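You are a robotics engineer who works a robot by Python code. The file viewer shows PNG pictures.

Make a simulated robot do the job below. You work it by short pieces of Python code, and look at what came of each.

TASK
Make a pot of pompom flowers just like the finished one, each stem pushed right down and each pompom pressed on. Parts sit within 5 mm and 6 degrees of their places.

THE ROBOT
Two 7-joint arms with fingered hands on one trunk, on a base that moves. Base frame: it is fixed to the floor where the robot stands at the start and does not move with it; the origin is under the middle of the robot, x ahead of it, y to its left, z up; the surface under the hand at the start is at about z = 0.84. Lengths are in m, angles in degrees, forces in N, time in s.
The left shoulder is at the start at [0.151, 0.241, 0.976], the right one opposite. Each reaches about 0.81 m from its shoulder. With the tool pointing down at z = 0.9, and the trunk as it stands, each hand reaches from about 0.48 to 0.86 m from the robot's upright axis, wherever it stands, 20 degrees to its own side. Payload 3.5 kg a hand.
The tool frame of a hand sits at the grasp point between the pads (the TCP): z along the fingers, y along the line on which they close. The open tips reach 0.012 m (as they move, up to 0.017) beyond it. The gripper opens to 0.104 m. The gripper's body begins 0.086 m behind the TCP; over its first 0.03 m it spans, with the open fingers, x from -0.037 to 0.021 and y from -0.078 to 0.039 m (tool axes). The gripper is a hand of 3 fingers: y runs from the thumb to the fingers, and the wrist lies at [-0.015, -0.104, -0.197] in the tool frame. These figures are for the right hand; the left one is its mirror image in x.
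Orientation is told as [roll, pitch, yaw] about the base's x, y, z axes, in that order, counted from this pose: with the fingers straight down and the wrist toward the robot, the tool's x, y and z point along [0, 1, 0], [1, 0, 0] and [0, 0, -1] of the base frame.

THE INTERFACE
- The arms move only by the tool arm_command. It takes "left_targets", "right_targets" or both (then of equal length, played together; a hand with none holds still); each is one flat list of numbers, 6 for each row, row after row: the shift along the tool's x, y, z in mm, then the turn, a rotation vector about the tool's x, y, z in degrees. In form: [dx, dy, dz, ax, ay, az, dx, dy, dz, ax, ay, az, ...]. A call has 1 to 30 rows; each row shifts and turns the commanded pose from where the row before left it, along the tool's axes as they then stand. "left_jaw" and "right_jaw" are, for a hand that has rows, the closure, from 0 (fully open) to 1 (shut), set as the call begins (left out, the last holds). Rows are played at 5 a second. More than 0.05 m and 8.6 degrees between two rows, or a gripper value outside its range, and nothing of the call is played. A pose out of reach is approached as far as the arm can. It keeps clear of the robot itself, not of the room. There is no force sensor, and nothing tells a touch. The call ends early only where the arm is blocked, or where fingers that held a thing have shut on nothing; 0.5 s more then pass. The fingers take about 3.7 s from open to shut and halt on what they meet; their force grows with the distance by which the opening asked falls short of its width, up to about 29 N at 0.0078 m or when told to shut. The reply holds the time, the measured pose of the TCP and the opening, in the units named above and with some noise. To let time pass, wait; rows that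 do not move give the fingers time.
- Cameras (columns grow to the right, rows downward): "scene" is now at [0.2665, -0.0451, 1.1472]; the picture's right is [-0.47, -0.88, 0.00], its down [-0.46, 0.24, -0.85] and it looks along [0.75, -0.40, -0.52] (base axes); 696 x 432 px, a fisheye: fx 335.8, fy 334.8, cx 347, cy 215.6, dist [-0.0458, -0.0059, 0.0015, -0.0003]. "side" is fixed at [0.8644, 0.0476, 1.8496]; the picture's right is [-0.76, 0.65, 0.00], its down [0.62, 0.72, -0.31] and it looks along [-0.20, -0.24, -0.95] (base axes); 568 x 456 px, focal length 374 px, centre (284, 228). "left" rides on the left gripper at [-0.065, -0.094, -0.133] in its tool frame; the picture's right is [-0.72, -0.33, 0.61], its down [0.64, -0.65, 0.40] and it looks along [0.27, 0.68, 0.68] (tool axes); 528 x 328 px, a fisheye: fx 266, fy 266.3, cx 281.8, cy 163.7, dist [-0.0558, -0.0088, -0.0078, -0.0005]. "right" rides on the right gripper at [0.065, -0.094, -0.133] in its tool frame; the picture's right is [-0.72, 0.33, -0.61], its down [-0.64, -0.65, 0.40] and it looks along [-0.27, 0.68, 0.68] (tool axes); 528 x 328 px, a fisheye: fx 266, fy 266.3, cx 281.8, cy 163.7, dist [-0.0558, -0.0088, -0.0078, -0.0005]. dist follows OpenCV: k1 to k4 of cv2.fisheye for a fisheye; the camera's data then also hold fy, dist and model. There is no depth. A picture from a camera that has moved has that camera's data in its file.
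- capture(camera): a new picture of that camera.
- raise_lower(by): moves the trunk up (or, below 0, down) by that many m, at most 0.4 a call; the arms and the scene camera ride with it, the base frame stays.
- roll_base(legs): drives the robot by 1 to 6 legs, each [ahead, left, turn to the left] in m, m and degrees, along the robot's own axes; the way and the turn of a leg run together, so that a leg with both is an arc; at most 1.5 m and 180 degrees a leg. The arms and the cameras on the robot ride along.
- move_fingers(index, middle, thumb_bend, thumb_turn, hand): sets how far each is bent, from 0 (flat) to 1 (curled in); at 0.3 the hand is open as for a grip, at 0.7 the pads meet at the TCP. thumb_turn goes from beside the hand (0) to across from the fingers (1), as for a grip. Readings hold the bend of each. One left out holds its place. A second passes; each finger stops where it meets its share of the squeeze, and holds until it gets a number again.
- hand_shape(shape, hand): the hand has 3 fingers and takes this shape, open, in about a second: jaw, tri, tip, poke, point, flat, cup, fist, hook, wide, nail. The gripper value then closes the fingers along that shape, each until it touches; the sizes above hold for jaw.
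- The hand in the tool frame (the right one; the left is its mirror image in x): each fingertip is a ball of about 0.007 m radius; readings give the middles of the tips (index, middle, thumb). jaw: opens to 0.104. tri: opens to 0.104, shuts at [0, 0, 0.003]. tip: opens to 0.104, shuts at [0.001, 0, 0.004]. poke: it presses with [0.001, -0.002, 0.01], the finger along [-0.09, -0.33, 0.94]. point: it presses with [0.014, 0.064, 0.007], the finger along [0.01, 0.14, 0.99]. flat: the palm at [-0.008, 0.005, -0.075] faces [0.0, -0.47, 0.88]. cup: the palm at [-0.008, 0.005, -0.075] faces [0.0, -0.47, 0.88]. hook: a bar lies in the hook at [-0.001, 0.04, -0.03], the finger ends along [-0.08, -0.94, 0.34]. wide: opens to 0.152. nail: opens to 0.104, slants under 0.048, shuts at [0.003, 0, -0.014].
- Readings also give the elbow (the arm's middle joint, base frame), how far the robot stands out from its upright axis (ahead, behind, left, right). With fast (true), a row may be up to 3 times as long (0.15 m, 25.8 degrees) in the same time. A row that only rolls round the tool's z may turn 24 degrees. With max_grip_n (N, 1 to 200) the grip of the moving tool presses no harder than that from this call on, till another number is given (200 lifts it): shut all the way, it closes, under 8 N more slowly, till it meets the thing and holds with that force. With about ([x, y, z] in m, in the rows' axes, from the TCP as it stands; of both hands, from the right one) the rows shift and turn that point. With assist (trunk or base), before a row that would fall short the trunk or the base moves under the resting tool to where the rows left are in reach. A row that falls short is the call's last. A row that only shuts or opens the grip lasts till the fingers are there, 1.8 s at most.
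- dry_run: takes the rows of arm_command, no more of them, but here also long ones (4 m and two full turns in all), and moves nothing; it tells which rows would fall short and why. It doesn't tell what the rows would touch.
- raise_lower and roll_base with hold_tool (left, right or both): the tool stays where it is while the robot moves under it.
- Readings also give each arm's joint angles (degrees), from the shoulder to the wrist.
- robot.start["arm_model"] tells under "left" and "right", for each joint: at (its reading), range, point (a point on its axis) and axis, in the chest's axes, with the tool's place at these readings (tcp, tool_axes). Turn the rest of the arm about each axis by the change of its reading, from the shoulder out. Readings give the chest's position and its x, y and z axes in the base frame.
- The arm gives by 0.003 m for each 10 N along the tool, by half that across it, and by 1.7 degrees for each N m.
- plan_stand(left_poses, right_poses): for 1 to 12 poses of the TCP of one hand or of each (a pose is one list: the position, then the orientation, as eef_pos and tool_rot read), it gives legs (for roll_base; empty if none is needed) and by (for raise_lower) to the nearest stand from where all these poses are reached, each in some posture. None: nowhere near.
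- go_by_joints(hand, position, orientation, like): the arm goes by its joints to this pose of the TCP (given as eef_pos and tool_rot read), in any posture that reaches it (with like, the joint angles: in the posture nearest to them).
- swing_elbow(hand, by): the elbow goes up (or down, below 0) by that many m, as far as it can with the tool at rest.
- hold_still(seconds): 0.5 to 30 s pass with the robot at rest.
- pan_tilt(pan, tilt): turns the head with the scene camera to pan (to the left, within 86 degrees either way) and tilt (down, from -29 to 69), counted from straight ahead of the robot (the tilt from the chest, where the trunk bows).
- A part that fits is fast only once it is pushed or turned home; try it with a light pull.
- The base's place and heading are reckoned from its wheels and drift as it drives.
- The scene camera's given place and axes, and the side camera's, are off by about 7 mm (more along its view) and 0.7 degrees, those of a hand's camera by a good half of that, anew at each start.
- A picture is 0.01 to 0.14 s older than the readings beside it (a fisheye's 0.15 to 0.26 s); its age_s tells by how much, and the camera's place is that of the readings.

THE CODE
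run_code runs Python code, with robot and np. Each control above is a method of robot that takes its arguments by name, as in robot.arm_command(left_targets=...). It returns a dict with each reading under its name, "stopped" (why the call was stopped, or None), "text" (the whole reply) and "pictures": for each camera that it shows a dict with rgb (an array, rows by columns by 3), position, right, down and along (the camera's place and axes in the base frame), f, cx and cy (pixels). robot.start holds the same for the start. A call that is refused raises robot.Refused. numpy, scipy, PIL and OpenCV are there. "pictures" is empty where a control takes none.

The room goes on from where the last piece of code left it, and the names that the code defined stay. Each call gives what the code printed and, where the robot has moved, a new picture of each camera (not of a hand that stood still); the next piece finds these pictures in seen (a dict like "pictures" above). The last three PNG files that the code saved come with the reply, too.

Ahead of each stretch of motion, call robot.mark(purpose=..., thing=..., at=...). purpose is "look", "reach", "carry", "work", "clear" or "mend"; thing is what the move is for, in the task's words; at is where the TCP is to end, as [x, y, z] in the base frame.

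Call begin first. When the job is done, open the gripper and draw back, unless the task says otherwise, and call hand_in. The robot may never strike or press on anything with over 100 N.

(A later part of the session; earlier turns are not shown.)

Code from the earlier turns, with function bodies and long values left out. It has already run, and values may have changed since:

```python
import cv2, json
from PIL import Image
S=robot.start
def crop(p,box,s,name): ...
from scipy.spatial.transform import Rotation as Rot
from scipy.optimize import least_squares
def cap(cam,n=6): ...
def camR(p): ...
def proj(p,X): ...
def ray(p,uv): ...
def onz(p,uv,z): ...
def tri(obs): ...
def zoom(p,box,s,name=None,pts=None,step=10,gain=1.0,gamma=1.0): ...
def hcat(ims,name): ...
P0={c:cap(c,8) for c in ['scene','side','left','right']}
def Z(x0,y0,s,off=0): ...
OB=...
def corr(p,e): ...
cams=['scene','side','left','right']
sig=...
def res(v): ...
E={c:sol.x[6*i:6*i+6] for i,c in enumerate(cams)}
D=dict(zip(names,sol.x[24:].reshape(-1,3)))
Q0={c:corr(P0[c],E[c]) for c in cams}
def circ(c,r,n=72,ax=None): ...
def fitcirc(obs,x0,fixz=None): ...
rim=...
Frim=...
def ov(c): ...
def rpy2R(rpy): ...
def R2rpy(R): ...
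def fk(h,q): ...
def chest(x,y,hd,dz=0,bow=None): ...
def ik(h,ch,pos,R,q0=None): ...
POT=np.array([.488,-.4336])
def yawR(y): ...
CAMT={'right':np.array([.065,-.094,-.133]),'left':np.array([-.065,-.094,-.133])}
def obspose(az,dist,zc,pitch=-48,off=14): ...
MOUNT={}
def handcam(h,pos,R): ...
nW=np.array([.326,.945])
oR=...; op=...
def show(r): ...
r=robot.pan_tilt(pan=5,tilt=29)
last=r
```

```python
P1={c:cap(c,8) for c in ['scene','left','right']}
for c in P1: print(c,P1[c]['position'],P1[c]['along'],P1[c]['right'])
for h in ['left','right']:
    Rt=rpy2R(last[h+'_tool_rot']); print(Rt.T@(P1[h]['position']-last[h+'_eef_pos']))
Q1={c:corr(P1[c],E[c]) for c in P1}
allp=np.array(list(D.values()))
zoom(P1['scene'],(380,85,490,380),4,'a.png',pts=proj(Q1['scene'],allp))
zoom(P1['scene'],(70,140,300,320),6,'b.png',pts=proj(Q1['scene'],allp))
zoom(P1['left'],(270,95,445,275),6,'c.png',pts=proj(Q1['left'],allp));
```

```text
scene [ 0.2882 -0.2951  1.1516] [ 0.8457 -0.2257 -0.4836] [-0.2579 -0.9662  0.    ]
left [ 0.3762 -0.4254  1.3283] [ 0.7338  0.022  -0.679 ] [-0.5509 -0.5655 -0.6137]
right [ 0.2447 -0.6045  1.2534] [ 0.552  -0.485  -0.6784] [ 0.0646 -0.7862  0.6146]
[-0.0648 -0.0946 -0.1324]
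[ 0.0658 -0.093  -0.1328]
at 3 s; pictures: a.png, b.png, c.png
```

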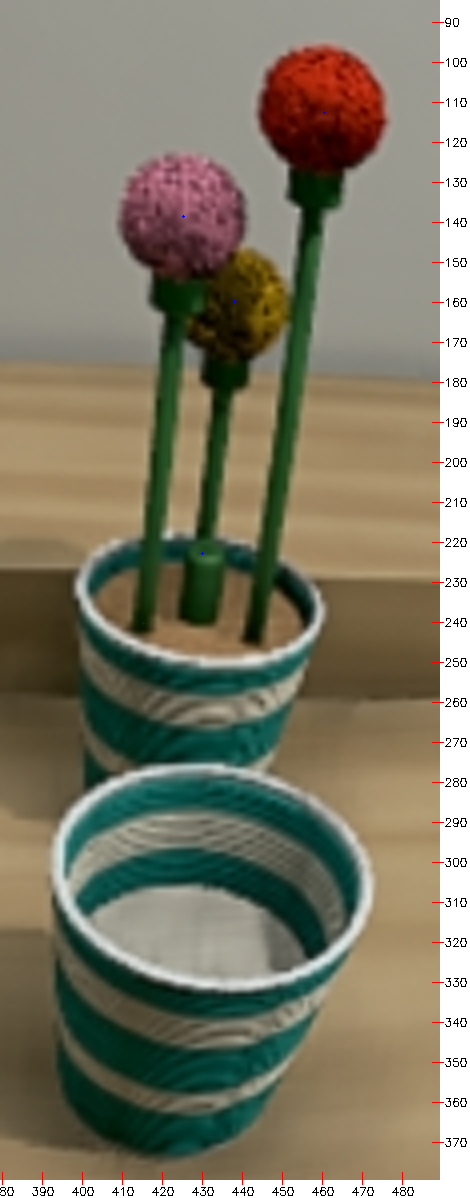

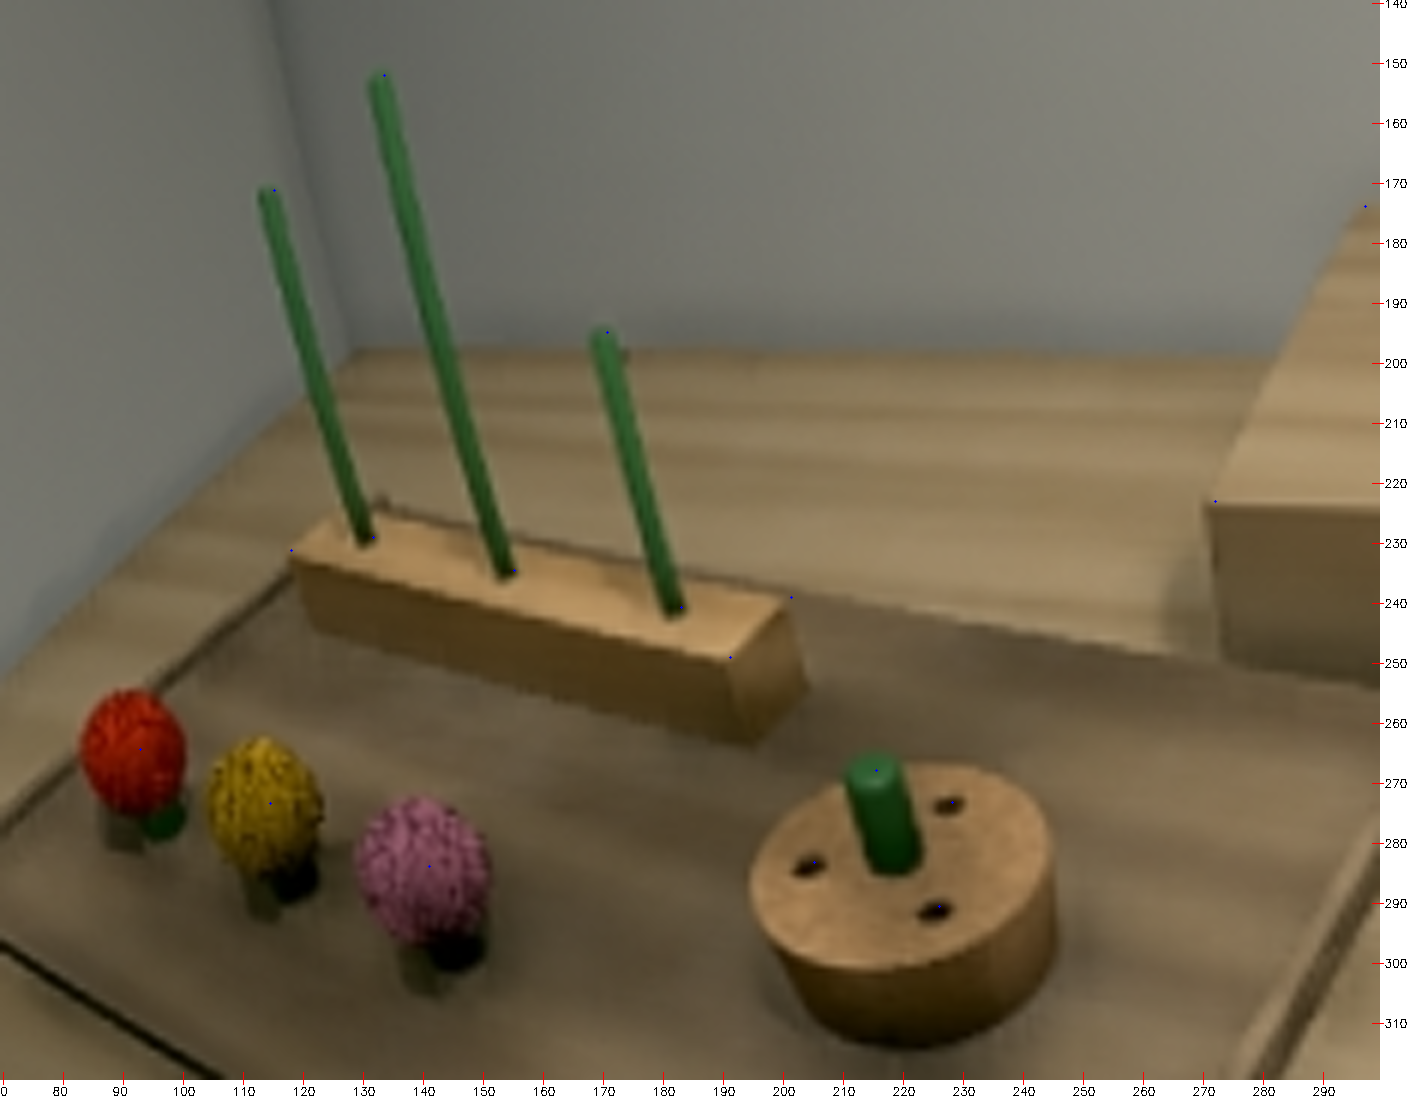

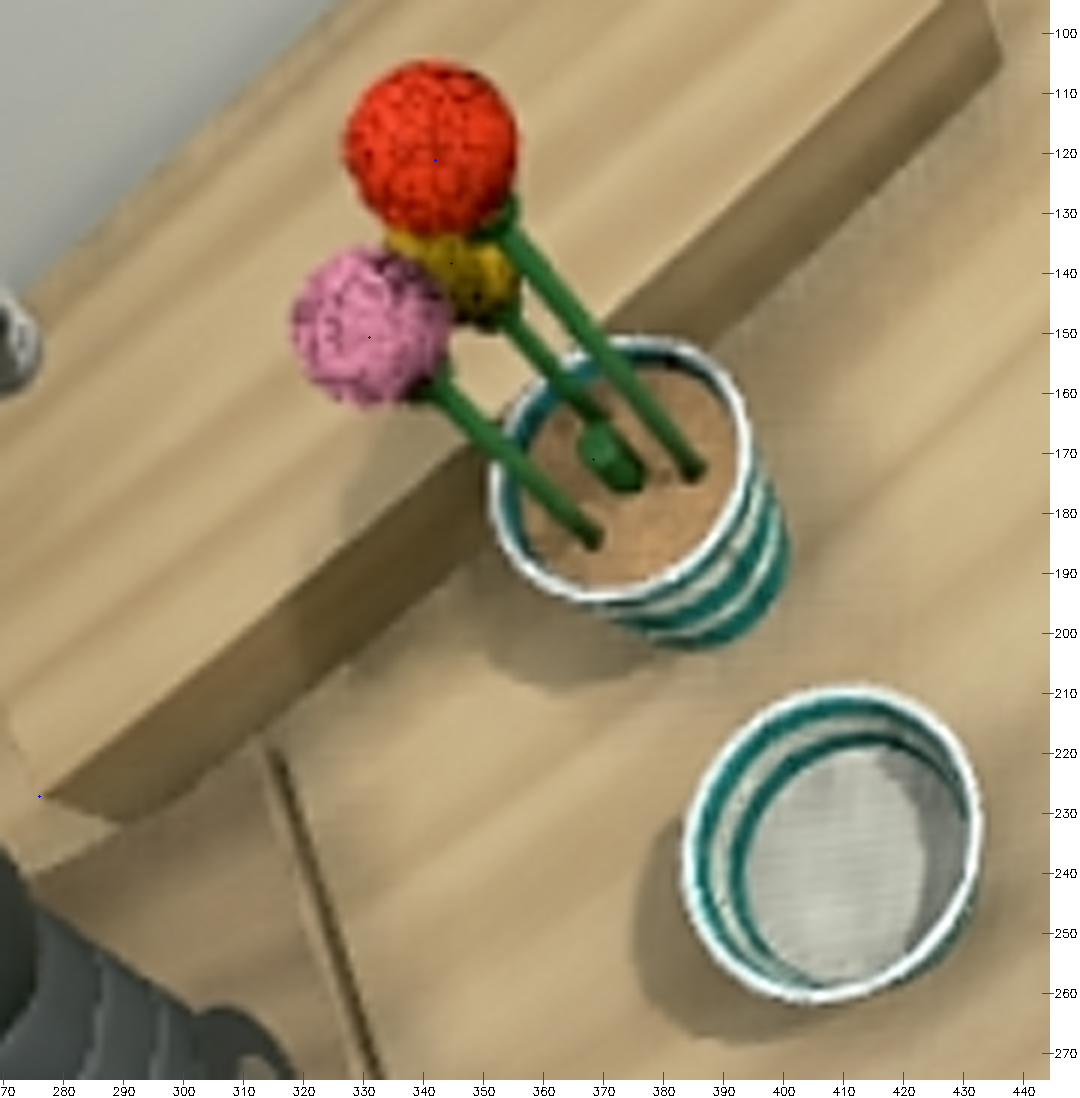

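```python
from scipy.ndimage import map_coordinates
def samp(img,uv): return map_coordinates(img,[uv[...,1],uv[...,0]],order=1,mode='nearest')
def rimpts(p,q,c,r=.0392,n=36,w=3.0,minv=25):
    W=p['rgbf'].min(2); C=proj(q,circ(c,r,n*10)); out=[]
    for i in range(0,n*10,10):
        t=C[(i+1)%(n*10)]-C[i-1]; t/=np.linalg.norm(t); nn=np.array([-t[1],t[0]])
        s=np.arange(-w-2,w+2.01,.1); v=samp(W,C[i]+s[:,None]*nn); m=np.abs(s)<=w
        j=np.argmax(np.where(m,v,0)); base=max(v[:j+1].min(),v[j:].min())
        if v[j]-base<minv: continue
        th=(v[j]+base)/2; a=j;b=j
        while a>0 and v[a]>th:a-=1
        while b<len(s)-1 and v[b]>th:b+=1
        out.append(C[i]+nn*(s[a]+s[b])/2)
    return np.array(out)
V={}
for c in cams: V[c+'0']=dict(cam=c,p=P0[c],stand=0,pts={n:o[c] for n,o in OB.items() if c in o},rims={})
a1=Z(380,85,4); b1=Z(70,140,6); e1=Z(270,95,6)
V['scene1']=dict(cam='scene',p=P1['scene'],stand=1,rims={},pts=dict(Fred=a1(322,109),Fpink=a1(182,217),Fknob=a1(204,552),Fpb=a1(143,628),Frb=a1(253,639),
  red=b1(134,753),yel=b1(264,808),pink=b1(423,870),Mtop=b1(269,193),Ltop=b1(379,77),Stop=b1(602,333),Mb=b1(366,540),Lb=b1(507,573),Sb=b1(674,611),h1=b1(808,866),h2=b1(934,911),h3=b1(948,805),knob=b1(874,771),rk1=b1(726,661),rk2=b1(788,601),rk3=b1(287,556),box=b1(1208,505)))
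V['left1']=dict(cam='left',p=P1['left'],stand=1,rims={},pts=dict(Fred=e1(431,149),Fpink=e1(371,327),Fknob=e1(597,443),Fpb=e1(592,538),Frb=e1(694,470),box=e1(42,794)))
D['Frb']=np.array([.585,-.4997,.9226]); D['rim']=rim[0][:3]; D['Frim']=Frim[0][:3]
for k,q in [('scene0',Q0['scene']),('side0',Q0['side']),('scene1',Q1['scene']),('left1',Q1['left'])]:
    for n in ['rim','Frim']: V[k]['rims'][n]=rimpts(V[k]['p'],q,D[n])
V['right0']['rims']['rim']=np.array([u for u in rimpts(P0['right'],Q0['right'],D['rim']) if u[0]+u[1]<497])
V['right1']=dict(cam='right',p=P1['right'],stand=1,pts={},rims={n:rimpts(P1['right'],Q1['right'],D[n]) for n in ['rim','Frim']})
ZG=[('red','yel','pink'),('Mb','Lb','Sb','rk1','rk2','rk3'),('h1','h2','h3'),('box','box2'),('rim','Frim'),('Fpb','Frb')]
XYG=[('Fred','Frb'),('Fpink','Fpb')]
ST=np.zeros(3); RR=.0392
def viewq(v,E,ST,n):
    q=corr(v['p'],E[v['cam']]+n)
    if v['stand']==0 and v['cam']!='side':
        Rz=Rot.from_euler('z',ST[2]).as_matrix()
        q['position']=Rz@q['position']+[ST[0],ST[1],0]
        for k in ['right','down','along']: q[k]=Rz@q[k]
    return q
def rays(p,uv):
    uv=np.atleast_2d(np.array(uv,float))
    if p.get('model')=='fisheye':
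        a=(uv[:,0]-p['cx'])/p['f']; b=(uv[:,1]-p['cy'])/p['fy']; td=np.maximum(np.hypot(a,b),1e-12); k=p['dist']; th=td
        for i in range(14): th=td/(1+k[0]*th**2+k[1]*th**4+k[2]*th**6+k[3]*th**8)
        d=np.stack([a/td*np.sin(th),b/td*np.sin(th),np.cos(th)],1)
    else:
        d=np.stack([(uv[:,0]-p['cx'])/p['f'],(uv[:,1]-p['cy'])/p['f'],np.ones(len(uv))],1); d/=np.linalg.norm(d,axis=1)[:,None]
    return d@camR(p).T
def circres(q,uv,c,r):
    d=rays(q,uv); t=(c[2]-q['position'][2])/d[:,2]; X=q['position']+d*t[:,None]; w=X-c; rr=np.linalg.norm(w,axis=1); u=w/rr[:,None]
    tg=np.stack([-u[:,1],u[:,0],0*rr],1); nn=np.cross(d,tg); nn/=np.linalg.norm(nn,axis=1)[:,None]
    return (rr-r)*np.abs((nn*u).sum(1))/t*q['f']
def BA(verbose=True):
    global E,D,ST,RR
    names=sorted({n for v in V.values() for n in list(v['pts'])+list(v['rims'])}); vk=list(V)
    sv=np.r_[[.0005]*3,[np.radians(.04)]*3]
    def un(x):
        return {c:x[6*i:6*i+6] for i,c in enumerate(cams)},x[24:27],x[27],dict(zip(vk,x[28:28+6*len(vk)].reshape(-1,6))),dict(zip(names,x[28+6*len(vk):].reshape(-1,3)))
    def f(x):
        E_,ST_,RR_,N,D_=un(x)
        r=[E_[c]/sig[c] for c in cams]+[ST_/[.003,.003,.005]]+[N[k]/sv for k in vk]
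        for k,v in V.items():
            q=viewq(v,E_,ST_,N[k])
            if v['pts']:
                ns=list(v['pts']); w=np.array([0.7 if n[:2] in('tr','bo','rk','Fk') else 0.3 for n in ns])
                e=((proj(q,[D_[n] for n in ns])-np.array([v['pts'][n] for n in ns]))/w[:,None]).ravel(); r.append(e/(1+(e/3)**2)**.25)
            for n,uv in v['rims'].items():
                if len(uv): e=circres(q,uv,D_[n],RR_)/.5; r.append(e/(1+(e/1.5)**2)**.35)
        for g in ZG:
            z=np.array([D_[n][2] for n in g]); r.append((z-z.mean())/0.0003)
        for a,b in XYG: r.append((D_[a]-D_[b])[:2]/.0004)
        r.append(np.concatenate([(D_[n]-D[n])/.05 for n in names]))
        return np.concatenate(r)
    x0=np.concatenate([E[c] for c in cams]+[ST,[RR]]+[V[k].get('n',np.zeros(6)) for k in vk]+[D[n] for n in names])
    s=least_squares(f,x0,x_scale=.001,max_nfev=15)
    E,ST,RR,N,D_=un(s.x); D.update(D_)
    sd_=np.sqrt(np.diag(np.linalg.inv(s.jac.T@s.jac)))
    for k in vk: V[k]['n']=N[k]; V[k]['q']=viewq(V[k],E,ST,N[k])
    for i,c in enumerate(cams): print(c,E[c][:3]*1000,np.degrees(E[c][3:]),'+-',np.round(sd_[6*i:6*i+3]*1000,1))
    print('stand',ST,'RR',RR,'rms',np.sqrt(np.mean(s.fun**2)),'pt sd',sd_[-3:])
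    if verbose:
        for n in names: print(n,D[n],{k:np.round(proj(v['q'],D[n])[0]-v['pts'][n],1).tolist() for k,v in V.items() if n in v['pts']})
BA()
hcat([zoom(P1['right'],(40,0,180,130),5,pts=np.vstack(list(V['right1']['rims'].values()))),zoom(P1['scene'],(380,205,490,380),5,pts=np.vstack(list(V['scene1']['rims'].values())))],'a.png');
```

```text
scene [ 2.3212 -1.2518 -5.1414] [-0.1663 -0.3348  0.1156] +- [1.4 1.8 1.7]
side [-0.1736  0.0148 -0.4225] [-0.0878 -0.0741 -0.289 ] +- [2.7 3.  3.8]
left [1.768  0.5247 4.6774] [-0.3151  0.0253 -0.2581] +- [1.5 1.4 1.9]
right [ 1.9259  3.1362 -5.5978] [0.1494 0.1423 0.3982] +- [1.6 1.5 1.9]
stand [-0.0005 -0.0015  0.0027] RR 0.039349708588786246 rms 0.4387448557615478 pt sd [0.0024 0.0021 0.0027]
Fknob [ 0.6051 -0.4898  0.9442] {'scene0': [0.3, 0.3], 'side0': [-0.3, -0.6], 'left0': [-0.7, -0.8], 'scene1': [-0.0, 0.2], 'left1': [-0.1, 0.6]}
Fpb [ 0.6036 -0.47    0.9205] {'scene0': [-0.3, 1.1], 'side0': [0.2, -0.2], 'left0': [-0.1, -0.3], 'right0': [-0.1, 0.1], 'scene1': [-0.0, -0.2], 'left1': [-0.2, -0.1]}
Fpink [ 0.6038 -0.4698  1.056 ] {'scene0': [0.1, 0.1], 'side0': [0.1, -0.0], 'scene1': [0.1, -0.1], 'left1': [-0.0, 0.0]}
Frb [ 0.5871 -0.502   0.9204] {'scene1': [-0.0, -0.0], 'left1': [-0.0, -0.1]}
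Fred [ 0.5871 -0.5021  1.0909] {'scene0': [-0.0, -0.4], 'side0': [0.1, 0.0], 'scene1': [-0.1, 0.1], 'left1': [0.2, 0.0]}
Frim [ 0.6054 -0.4911  0.9288] {}
Fyel [ 0.6244 -0.501   1.0214] {'scene0': [-0.0, 0.0], 'side0': [0.0, -0.0]}
Lb [ 0.7849 -0.0784  0.8794] {'scene0': [-0.1, -0.0], 'side0': [0.0, 0.2], 'left0': [0.0, 0.0], 'right0': [-0.1, 0.2], 'scene1': [0.1, -0.1]}
Ltop [ 0.7837 -0.0787  1.0328] {'scene0': [-0.2, 0.0], 'side0': [-0.0, -0.1], 'left0': [0.1, -0.3], 'scene1': [-0.1, 0.1]}
Mb [ 0.8181 -0.0166  0.8794] {'scene0': [0.0, -0.1], 'side0': [-0.1, 0.1], 'left0': [-0.0, 0.3], 'right0': [0.0, 0.1], 'scene1': [0.1, 0.0]}
Mtop [ 0.8175 -0.0174  0.9975] {'scene0': [0.0, 0.2], 'side0': [-0.0, -0.0], 'left0': [-0.0, -0.1], 'scene1': [-0.1, -0.1]}
Sb [ 0.7512 -0.14    0.8793] {'scene0': [-0.2, -0.0], 'side0': [-0.1, -0.1], 'left0': [0.1, 0.1], 'right0': [-0.1, -0.1], 'scene1': [0.2, -0.1]}
Stop [ 0.7504 -0.1401  0.9634] {'scene0': [-0.1, -0.0], 'side0': [0.1, 0.1], 'left0': [0.2, -0.0], 'right0': [0.3, -0.0], 'scene1': [-0.1, 0.1]}
box [ 0.7365 -0.2937  0.8988] {'scene0': [0.3, 0.1], 'side0': [0.2, -0.1], 'left0': [-0.8, -0.2], 'right0': [-0.4, 0.1], 'scene1': [0.3, -0.1], 'left1': [-0.1, 0.2]}
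box2 [ 0.9287 -0.3566  0.8988] {'scene0': [0.1, 0.4], 'left0': [-0.2, -0.4], 'right0': [-0.2, 0.0]}
h1 [ 0.6339 -0.1916  0.8789] {'scene0': [0.2, 0.0], 'side0': [0.1, 0.0], 'left0': [-0.2, 0.2], 'right0': [0.1, -0.2], 'scene1': [0.2, -0.0]}
h2 [ 0.6137 -0.222   0.8788] {'scene0': [-0.1, -0.1], 'side0': [0.1, -0.1], 'left0': [0.0, 0.2], 'right0': [0.0, 0.0], 'scene1': [0.1, -0.1]}
h3 [ 0.6501 -0.224   0.8789] {'side0': [0.0, 0.1], 'right0': [0.1, 0.1], 'scene1': [-0.0, 0.0]}
knob [ 0.6326 -0.2128  0.9031] {'scene0': [0.2, -0.1], 'side0': [-0.1, 0.1], 'left0': [0.1, 0.0], 'right0': [0.4, -0.2], 'scene1': [-0.2, 0.3]}
pink [ 0.6503 -0.0857  0.8762] {'scene0': [0.0, 0.1], 'side0': [0.0, 0.1], 'left0': [0.0, 0.0], 'right0': [0.0, -0.1], 'scene1': [0.1, 0.0]}
red [0.7164 0.0372 0.8761] {'scene0': [-0.1, 0.1], 'side0': [-0.0, -0.0], 'left0': [0.2, -0.1], 'right0': [-0.0, -0.0], 'scene1': [-0.0, -0.1]}
rim [ 0.4881 -0.4369  0.9286] {}
rk1 [ 0.723  -0.1592  0.8793] {'scene0': [0.3, -0.1], 'side0': [0.1, 0.2], 'left0': [0.2, 0.4], 'right0': [0.2, -0.2], 'scene1': [-0.2, -0.2]}
rk2 [ 0.7493 -0.1734  0.8793] {'scene0': [0.0, -0.3], 'side0': [0.1, 0.1], 'left0': [0.3, 0.1], 'right0': [0.1, 0.3], 'scene1': [-0.3, -0.2]}
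rk3 [0.8179 0.0163 0.8792] {'scene0': [-0.1, -0.6], 'side0': [0.1, -0.4], 'left0': [0.3, 0.1], 'right0': [-0.1, -0.3], 'scene1': [-0.3, -0.5]}
tr1 [ 0.4949 -0.2381  0.8457] {'scene0': [0.6, -0.1], 'side0': [-0.3, 0.2], 'left0': [-0.6, 0.4], 'right0': [-0.1, -0.2]}
yel [ 0.6836 -0.0244  0.8761] {'scene0': [-0.1, 0.1], 'side0': [0.0, -0.2], 'left0': [0.1, 0.1], 'right0': [0.1, 0.0], 'scene1': [-0.0, -0.2]}
at 3 s; pictures: a.png
```

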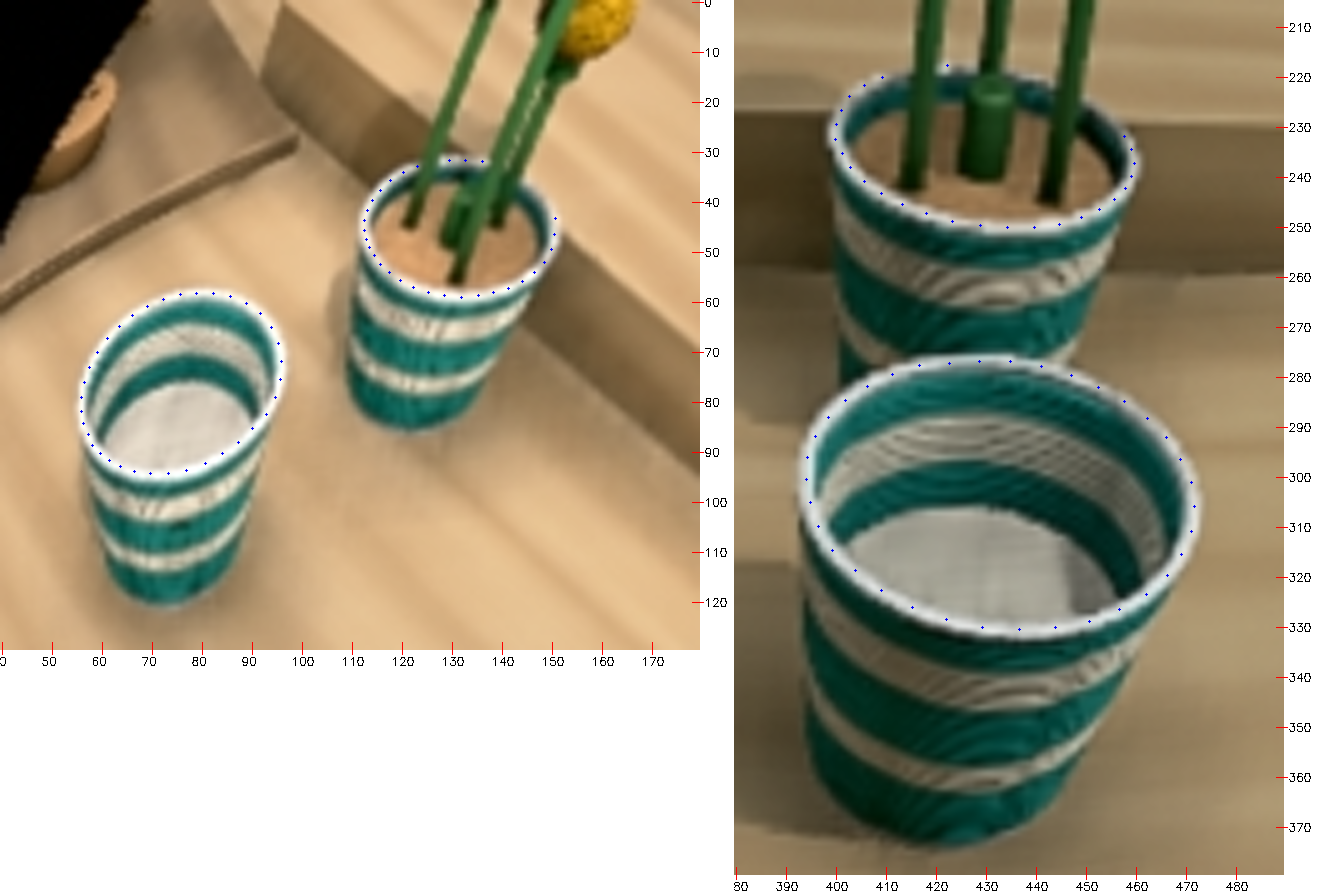

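```python
def unwrap(v,c):
    az=np.radians(np.arange(80,230,.25)); z=np.arange(.928,.845,-.0003)
    A,Zz=np.meshgrid(az,z); rr=.029+(Zz-.842)/.085*.0095
    X=np.stack([c[0]+rr*np.cos(A),c[1]+rr*np.sin(A),Zz],-1)
    uv=proj(v['q'],X.reshape(-1,3)).reshape(*A.shape,2).astype(np.float32)
    o=cv2.remap(v['p']['rgb'],uv[...,0],uv[...,1],cv2.INTER_CUBIC)
    o=np.clip(o*1.6,0,255).astype(np.uint8)
    for a in range(80,230,10): cv2.putText(o,'|%d'%a,((a-80)*4,10),0,.35,(255,0,0),1)
    return o
Image.fromarray(np.hstack([np.vstack([unwrap(V[k],D[n]) for n in ['Frim','rim']]) for k in ['scene0','scene1']])).save('a.png')
def tips(r,h): return np.array(r[h+'_eef_pos'])+np.array(r[h+'_fingertips'])@rpy2R(r[h+'_tool_rot']).T
def ballo(q,c,r,n=24):
    d=np.array(c)-q['position']; return proj(q,circ(c,r,n,d))
T=tips(last,'left')
hcat([zoom(P1['left'],(220,110,350,325),4,pts=np.vstack([ballo(V['left1']['q'],t,.007) for t in T]),step=20),
zoom(P1['scene'],(370,0,440,40),8,pts=np.vstack([ballo(V['scene1']['q'],t,.007) for t in T]))],'b.png');
```

```text
at 3 s; pictures: a.png, b.png
```

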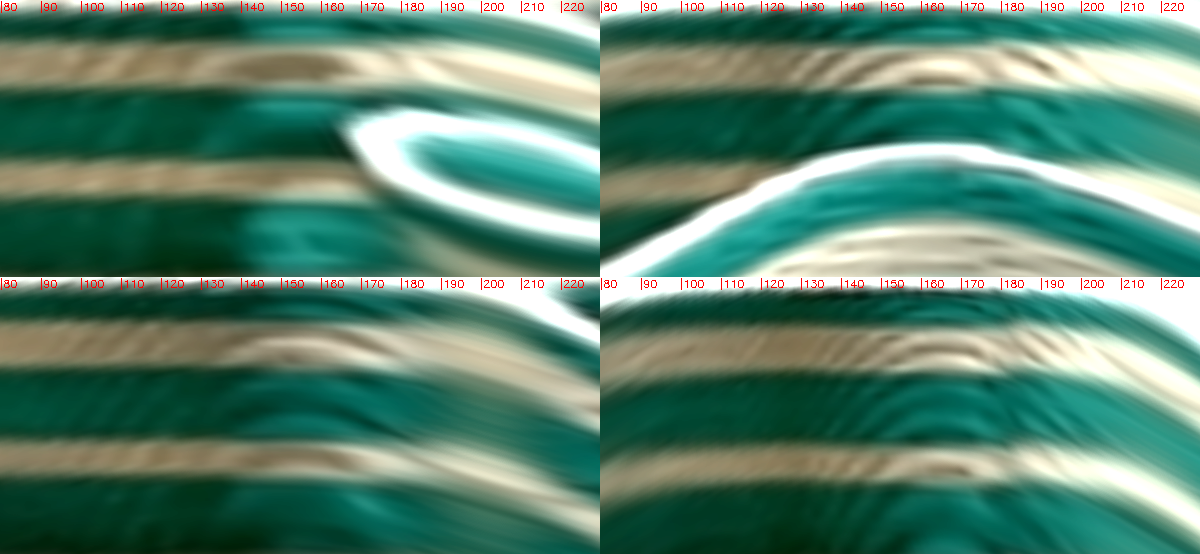

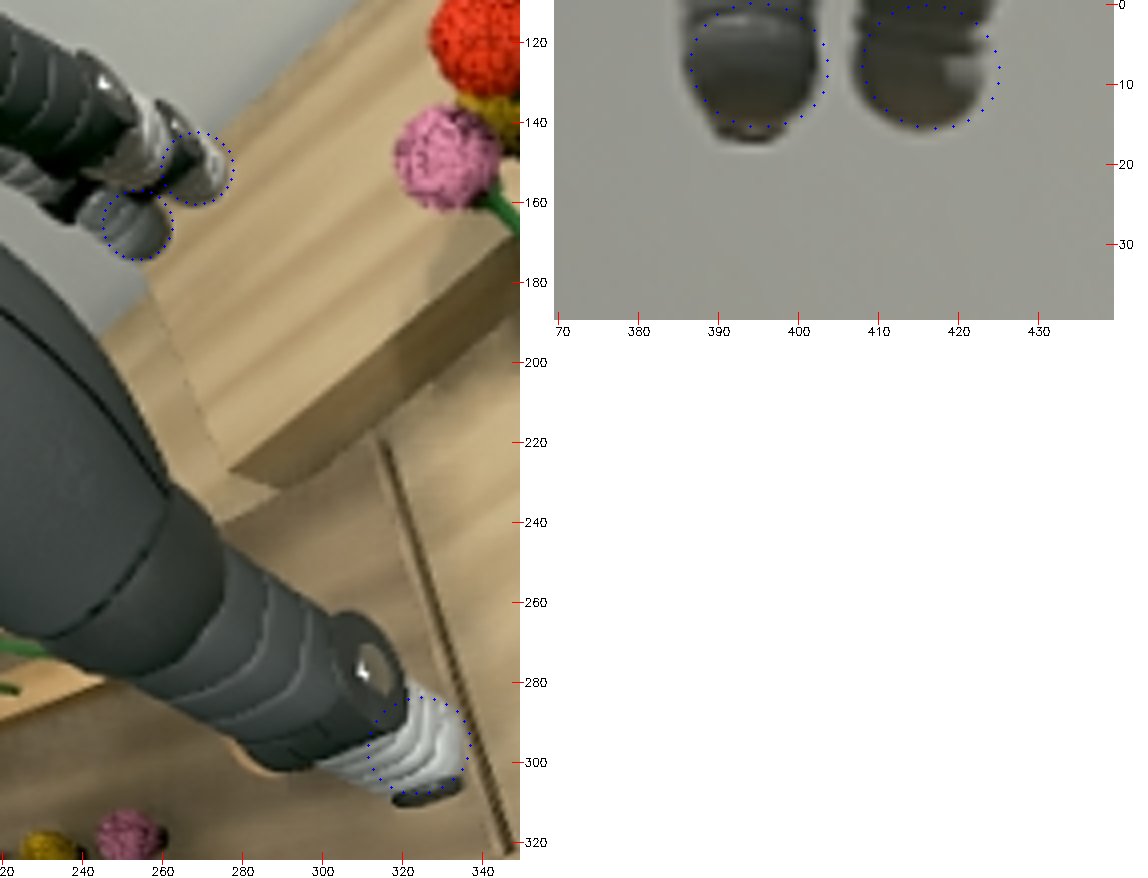

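```python
from scipy.spatial.transform import Slerp
from scipy.ndimage import gaussian_filter1d
CMD={'left':[np.array([.4872,-.3961,1.1955]),rpy2R([0,0,-19.8])],'right':[np.array([.3106,-.6972,1.1210]),rpy2R([0,0,-19.8])]}
LOG=[]
def path(h,wps,R1=None,speed=.032,rot=6.5,blend=.02,n=None,rspan=(0,1),ease=True):
    p0,Ra=CMD[h]; R1=Ra if R1 is None else R1
    W=np.array([p0]+[np.array(w,float) for w in wps]); L=np.r_[0,np.cumsum(np.linalg.norm(np.diff(W,axis=0),axis=1)+1e-9)]
    s=np.linspace(0,L[-1],400); Cv=np.stack([np.interp(s,L,W[:,i]) for i in range(3)],1)
    if len(wps)>1:
        ext=np.vstack([2*Cv[0]-Cv[:0:-1],Cv,2*Cv[-1]-Cv[-2::-1]]); Cv=gaussian_filter1d(ext,blend/(L[-1]/400),axis=0)[399:799]
    ang=np.degrees(Rot.from_matrix(Ra.T@R1).magnitude())
    if n is None: n=int(np.ceil(max(L[-1]/speed,ang/rot/(rspan[1]-rspan[0]),1)*(1.35 if ease else 1)))
    t=np.arange(1,n+1)/n; u=(0.3*t+0.7*(3*t**2-2*t**3)) if ease else t
    sl=Slerp([0,1],Rot.from_matrix([Ra,R1]))
    return [(np.array([np.interp(x*399,np.arange(400),Cv[:,i]) for i in range(3)]),sl(np.clip((x-rspan[0])/(rspan[1]-rspan[0]),0,1)).as_matrix()) for x in u]
def rows(h,poses):
    p,R=CMD[h]; out=[]
    for p2,R2 in poses:
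        out+=list(R.T@(p2-p)*1000)+list(np.degrees(Rot.from_matrix(R.T@R2).as_rotvec())); p,R=p2,R2
    return [round(float(x),4) for x in out]
def play(h,poses,jaw=None,**kw):
    global last
    a={h+'_targets':rows(h,poses)}
    if jaw is not None: a[h+'_jaw']=jaw
    r=robot.arm_command(**a,**kw); last=r
    CMD[h]=[poses[-1][0].copy(),poses[-1][1].copy()]
    e=np.array(r[h+'_eef_pos'])-CMD[h][0]
    LOG.append((h,CMD[h][0].copy(),CMD[h][1].copy(),{k:v for k,v in r.items() if k!='pictures'}))
    print(h,'t',r['clock'],'stop',r['stopped'],'pos',r[h+'_eef_pos'],'err mm',np.round(e*1000,1),'rot',r[h+'_tool_rot'],'cmd',np.round(R2rpy(CMD[h][1]),1),'open',r[h+'_opening'])
    print('   tips',r[h+'_fingertips'],'elbow',r[h+'_elbow'],'q',r[h+'_joint angles'],'chest',r['chest position'])
    if r['stopped']: print(r['text']); raise RuntimeError('stopped')
    return r
def still(h,n=1): return [(CMD[h][0].copy(),CMD[h][1].copy())]*n
def dry(h,poses): print(robot.dry_run(**{h+'_targets':rows(h,poses)})['text'])
def mk(purpose,thing,at): robot.mark(purpose=purpose,thing=thing,at=[round(float(x),4) for x in at])
POT=D['rim'][:2].copy()
op,oR=obspose(218,.235,1.04,pitch=-50); print(op,R2rpy(oR))
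pr=path('right',[op],oR); dry('right',pr)
Rk=yawR(-52); GK=np.array([.002,.001,0])
kn=np.r_[np.mean([D[n] for n in ['h1','h2','h3','knob']],0)[:2],0.897]
pl=path('left',[kn-Rk@GK+[0,0,.09],kn-Rk@GK+[0,0,.03]],Rk); dry('left',pl); print(len(pr),len(pl))
```

```text
[ 0.4776 -0.5749  1.0265] [  0. -50.  24.]
every row is in reach
right fingertips at the last pose, as now bent (base frame): [[0.512, -0.553, 1.069], [0.52, -0.568, 1.069], [0.445, -0.59, 0.98]]
every row is in reach
left fingertips at the last pose, as now bent (base frame): [[0.661, -0.262, 0.924], [0.675, -0.252, 0.923], [0.594, -0.166, 0.925]]
14 16
at 3 s; pictures: scene, side
```

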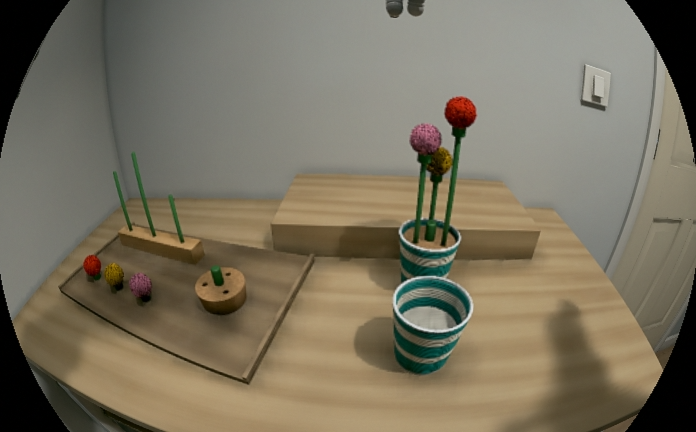

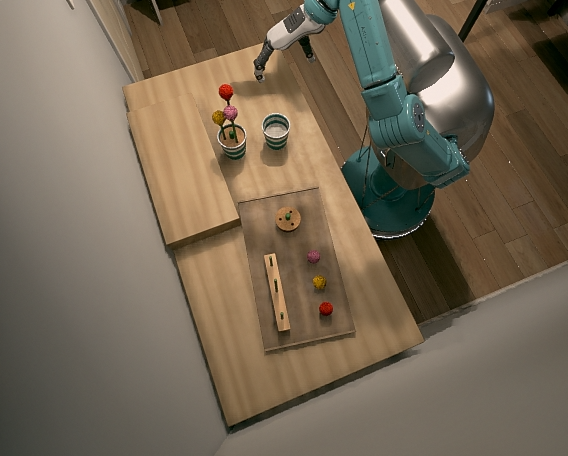

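```python
mk('look','pot',op)
play('right',pr)
mk('reach','cork plug of the pot',kn-Rk@GK)
play('left',pl,jaw=0.70);
```

```text
right t 6.6 stop None pos [0.4774, -0.5744, 1.0259] err mm [-0.2  0.5 -0.6] rot [0.0, -50.1, 23.9] cmd [ -0. -50.  24.] open 0.104
   tips [[0.0059, 0.0586, 0.0035], [-0.0098, 0.0595, 0.0041], [0.0004, -0.0592, 0.0014]] elbow [0.0364, -0.7846, 0.9927] q [123.1, 83.8, -80.2, 131.2, 87.1, -18.7, 17.6] chest [0.1474, -0.2526, 0.9831]
left t 10.1 stop None pos [0.6308, -0.2129, 0.926] err mm [ 0.4  0.1 -1. ] rot [-0.1, -0.1, -51.9] cmd [  0.   0. -52.] open 0.0332
   tips [[-0.0063, 0.0218, 0.0037], [0.0112, 0.0218, 0.0035], [0.001, -0.0225, 0.0032]] elbow [0.502, 0.1271, 1.0098] q [118.8, 56.1, -70.0, 112.1, 87.9, -78.9, 25.8] chest [0.1482, -0.2537, 0.9845]
at 10 s; pictures: scene, right, left, side
```

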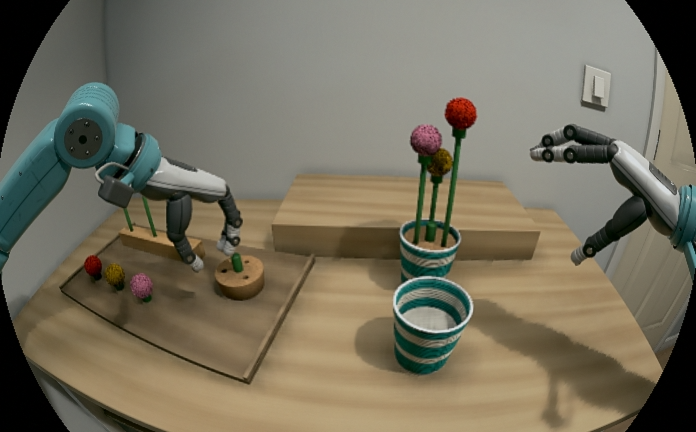

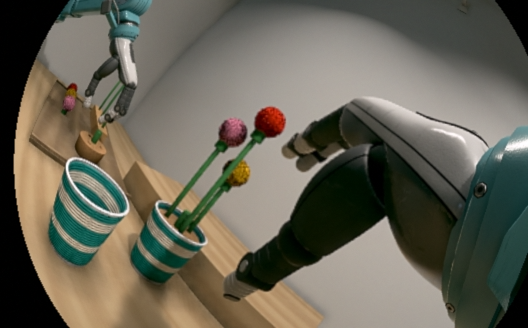

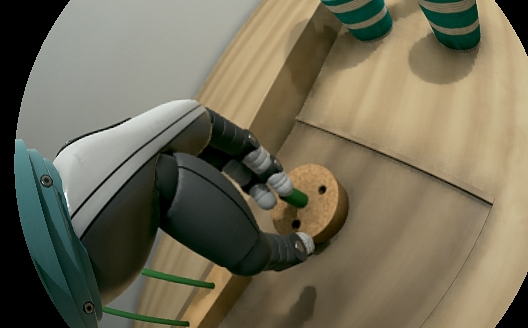

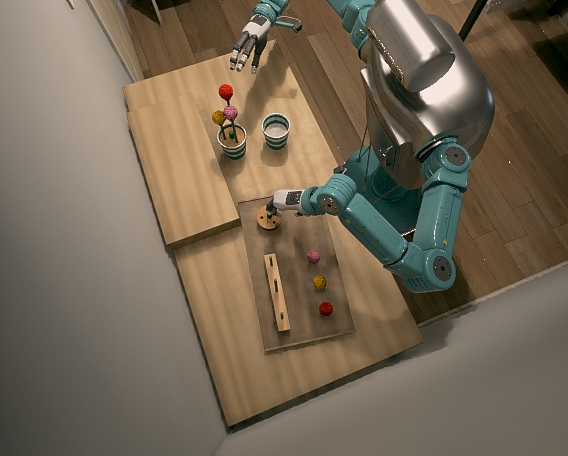

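```python
for p,R in pl: print(p,np.round(R2rpy(R),1))
print(last['text'])
P2={c:cap(c,6) for c in cams}
Q2={c:corr(P2[c],E[c]) for c in cams}
allp=np.array(list(D.values()))
T=tips(last,'left')
zoom(P2['scene'],(70,140,320,320),5,'a.png',pts=np.vstack([proj(Q2['scene'],allp)]+[ballo(Q2['scene'],t,.007) for t in T]))
zoom(P2['left'],(170,130,370,328),6,'b.png',pts=np.vstack([proj(Q2['left'],allp)]+[ballo(Q2['left'],t,.007) for t in T]))
hcat([zoom(P2['side'],(240,180,345,340),6,pts=proj(Q2['side'],allp)),zoom(P2['right'],(40,60,150,180),8,pts=proj(Q2['right'],allp))],'c.png');
print({k:v['age_s'] for k,v in last['pictures'].items()})
```

```text
[ 0.4917 -0.3903  1.1889] [  0.    0.  -20.7]
[ 0.4987 -0.3814  1.1787] [  0.   0. -22.]
[ 0.5078 -0.3697  1.1655] [  0.    0.  -23.7]
[ 0.5187 -0.3559  1.1497] [  0.    0.  -25.7]
[ 0.5309 -0.3402  1.1318] [  0.   0. -28.]
[ 0.5442 -0.3232  1.1125] [  0.    0.  -30.6]
[ 0.5582 -0.3053  1.0921] [  0.    0.  -33.2]
[ 0.5725 -0.287   1.0712] [  0.    0.  -35.9]
[ 0.5869 -0.2686  1.0503] [  0.    0.  -38.6]
[ 0.6009 -0.2507  1.0299] [  0.    0.  -41.2]
[ 0.614  -0.2339  1.0105] [  0.    0.  -43.8]
[ 0.6244 -0.2207  0.9913] [  0.    0.  -46.1]
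[ 0.6292 -0.2146  0.9711] [  0.    0.  -48.1]
[ 0.6302 -0.2132  0.952 ] [  0.    0.  -49.8]
[ 0.6304 -0.213   0.9369] [  0.    0.  -51.1]
[ 0.6304 -0.213   0.927 ] [  0.   0. -52.]
clock: 10.1
left_eef_pos: [0.6308, -0.2129, 0.926]
left_tool_rot: [-0.1, -0.1, -51.9]
left_opening: 0.0332
left_shape: jaw
left_bend: [0.58, 0.59, 0.57, 1.0]
left_fingertips: [[-0.0063, 0.0218, 0.0037], [0.0112, 0.0218, 0.0035], [0.001, -0.0225, 0.0032]]
left_joint angles: [118.8, 56.1, -70.0, 112.1, 87.9, -78.9, 25.8]
left_elbow: [0.502, 0.1271, 1.0098]
right_eef_pos: [0.477, -0.5749, 1.0255]
right_tool_rot: [0.2, -50.0, 23.7]
right_opening: 0.104
right_shape: jaw
right_bend: [0.3, 0.3, 0.3, 0.97]
right_fingertips: [[0.0059, 0.0586, 0.0035], [-0.0098, 0.0595, 0.0041], [0.0004, -0.0592, 0.0014]]
right_joint angles: [122.9, 83.9, -80.3, 131.2, 86.9, -18.5, 17.7]
right_elbow: [0.0397, -0.7844, 0.9953]
left joints allow a turn about the tool's z of: [130.0, -170.0]
trunk travel left (down, up): [-0.077, 0.677]
robot x, y, heading: [0.0263, -0.2066, -19.7]
stands out: [0.634, 0.24, 0.547, 0.603]
chest position: [0.1482, -0.2537, 0.9845]
chest axes: [[0.8748, -0.3156, -0.3675], [0.3394, 0.9407, 0.0], [0.3457, -0.1247, 0.93]]
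head pan, tilt: [4.9, 28.9]
{}
at 10 s; pictures: a.png, b.png, c.png
```

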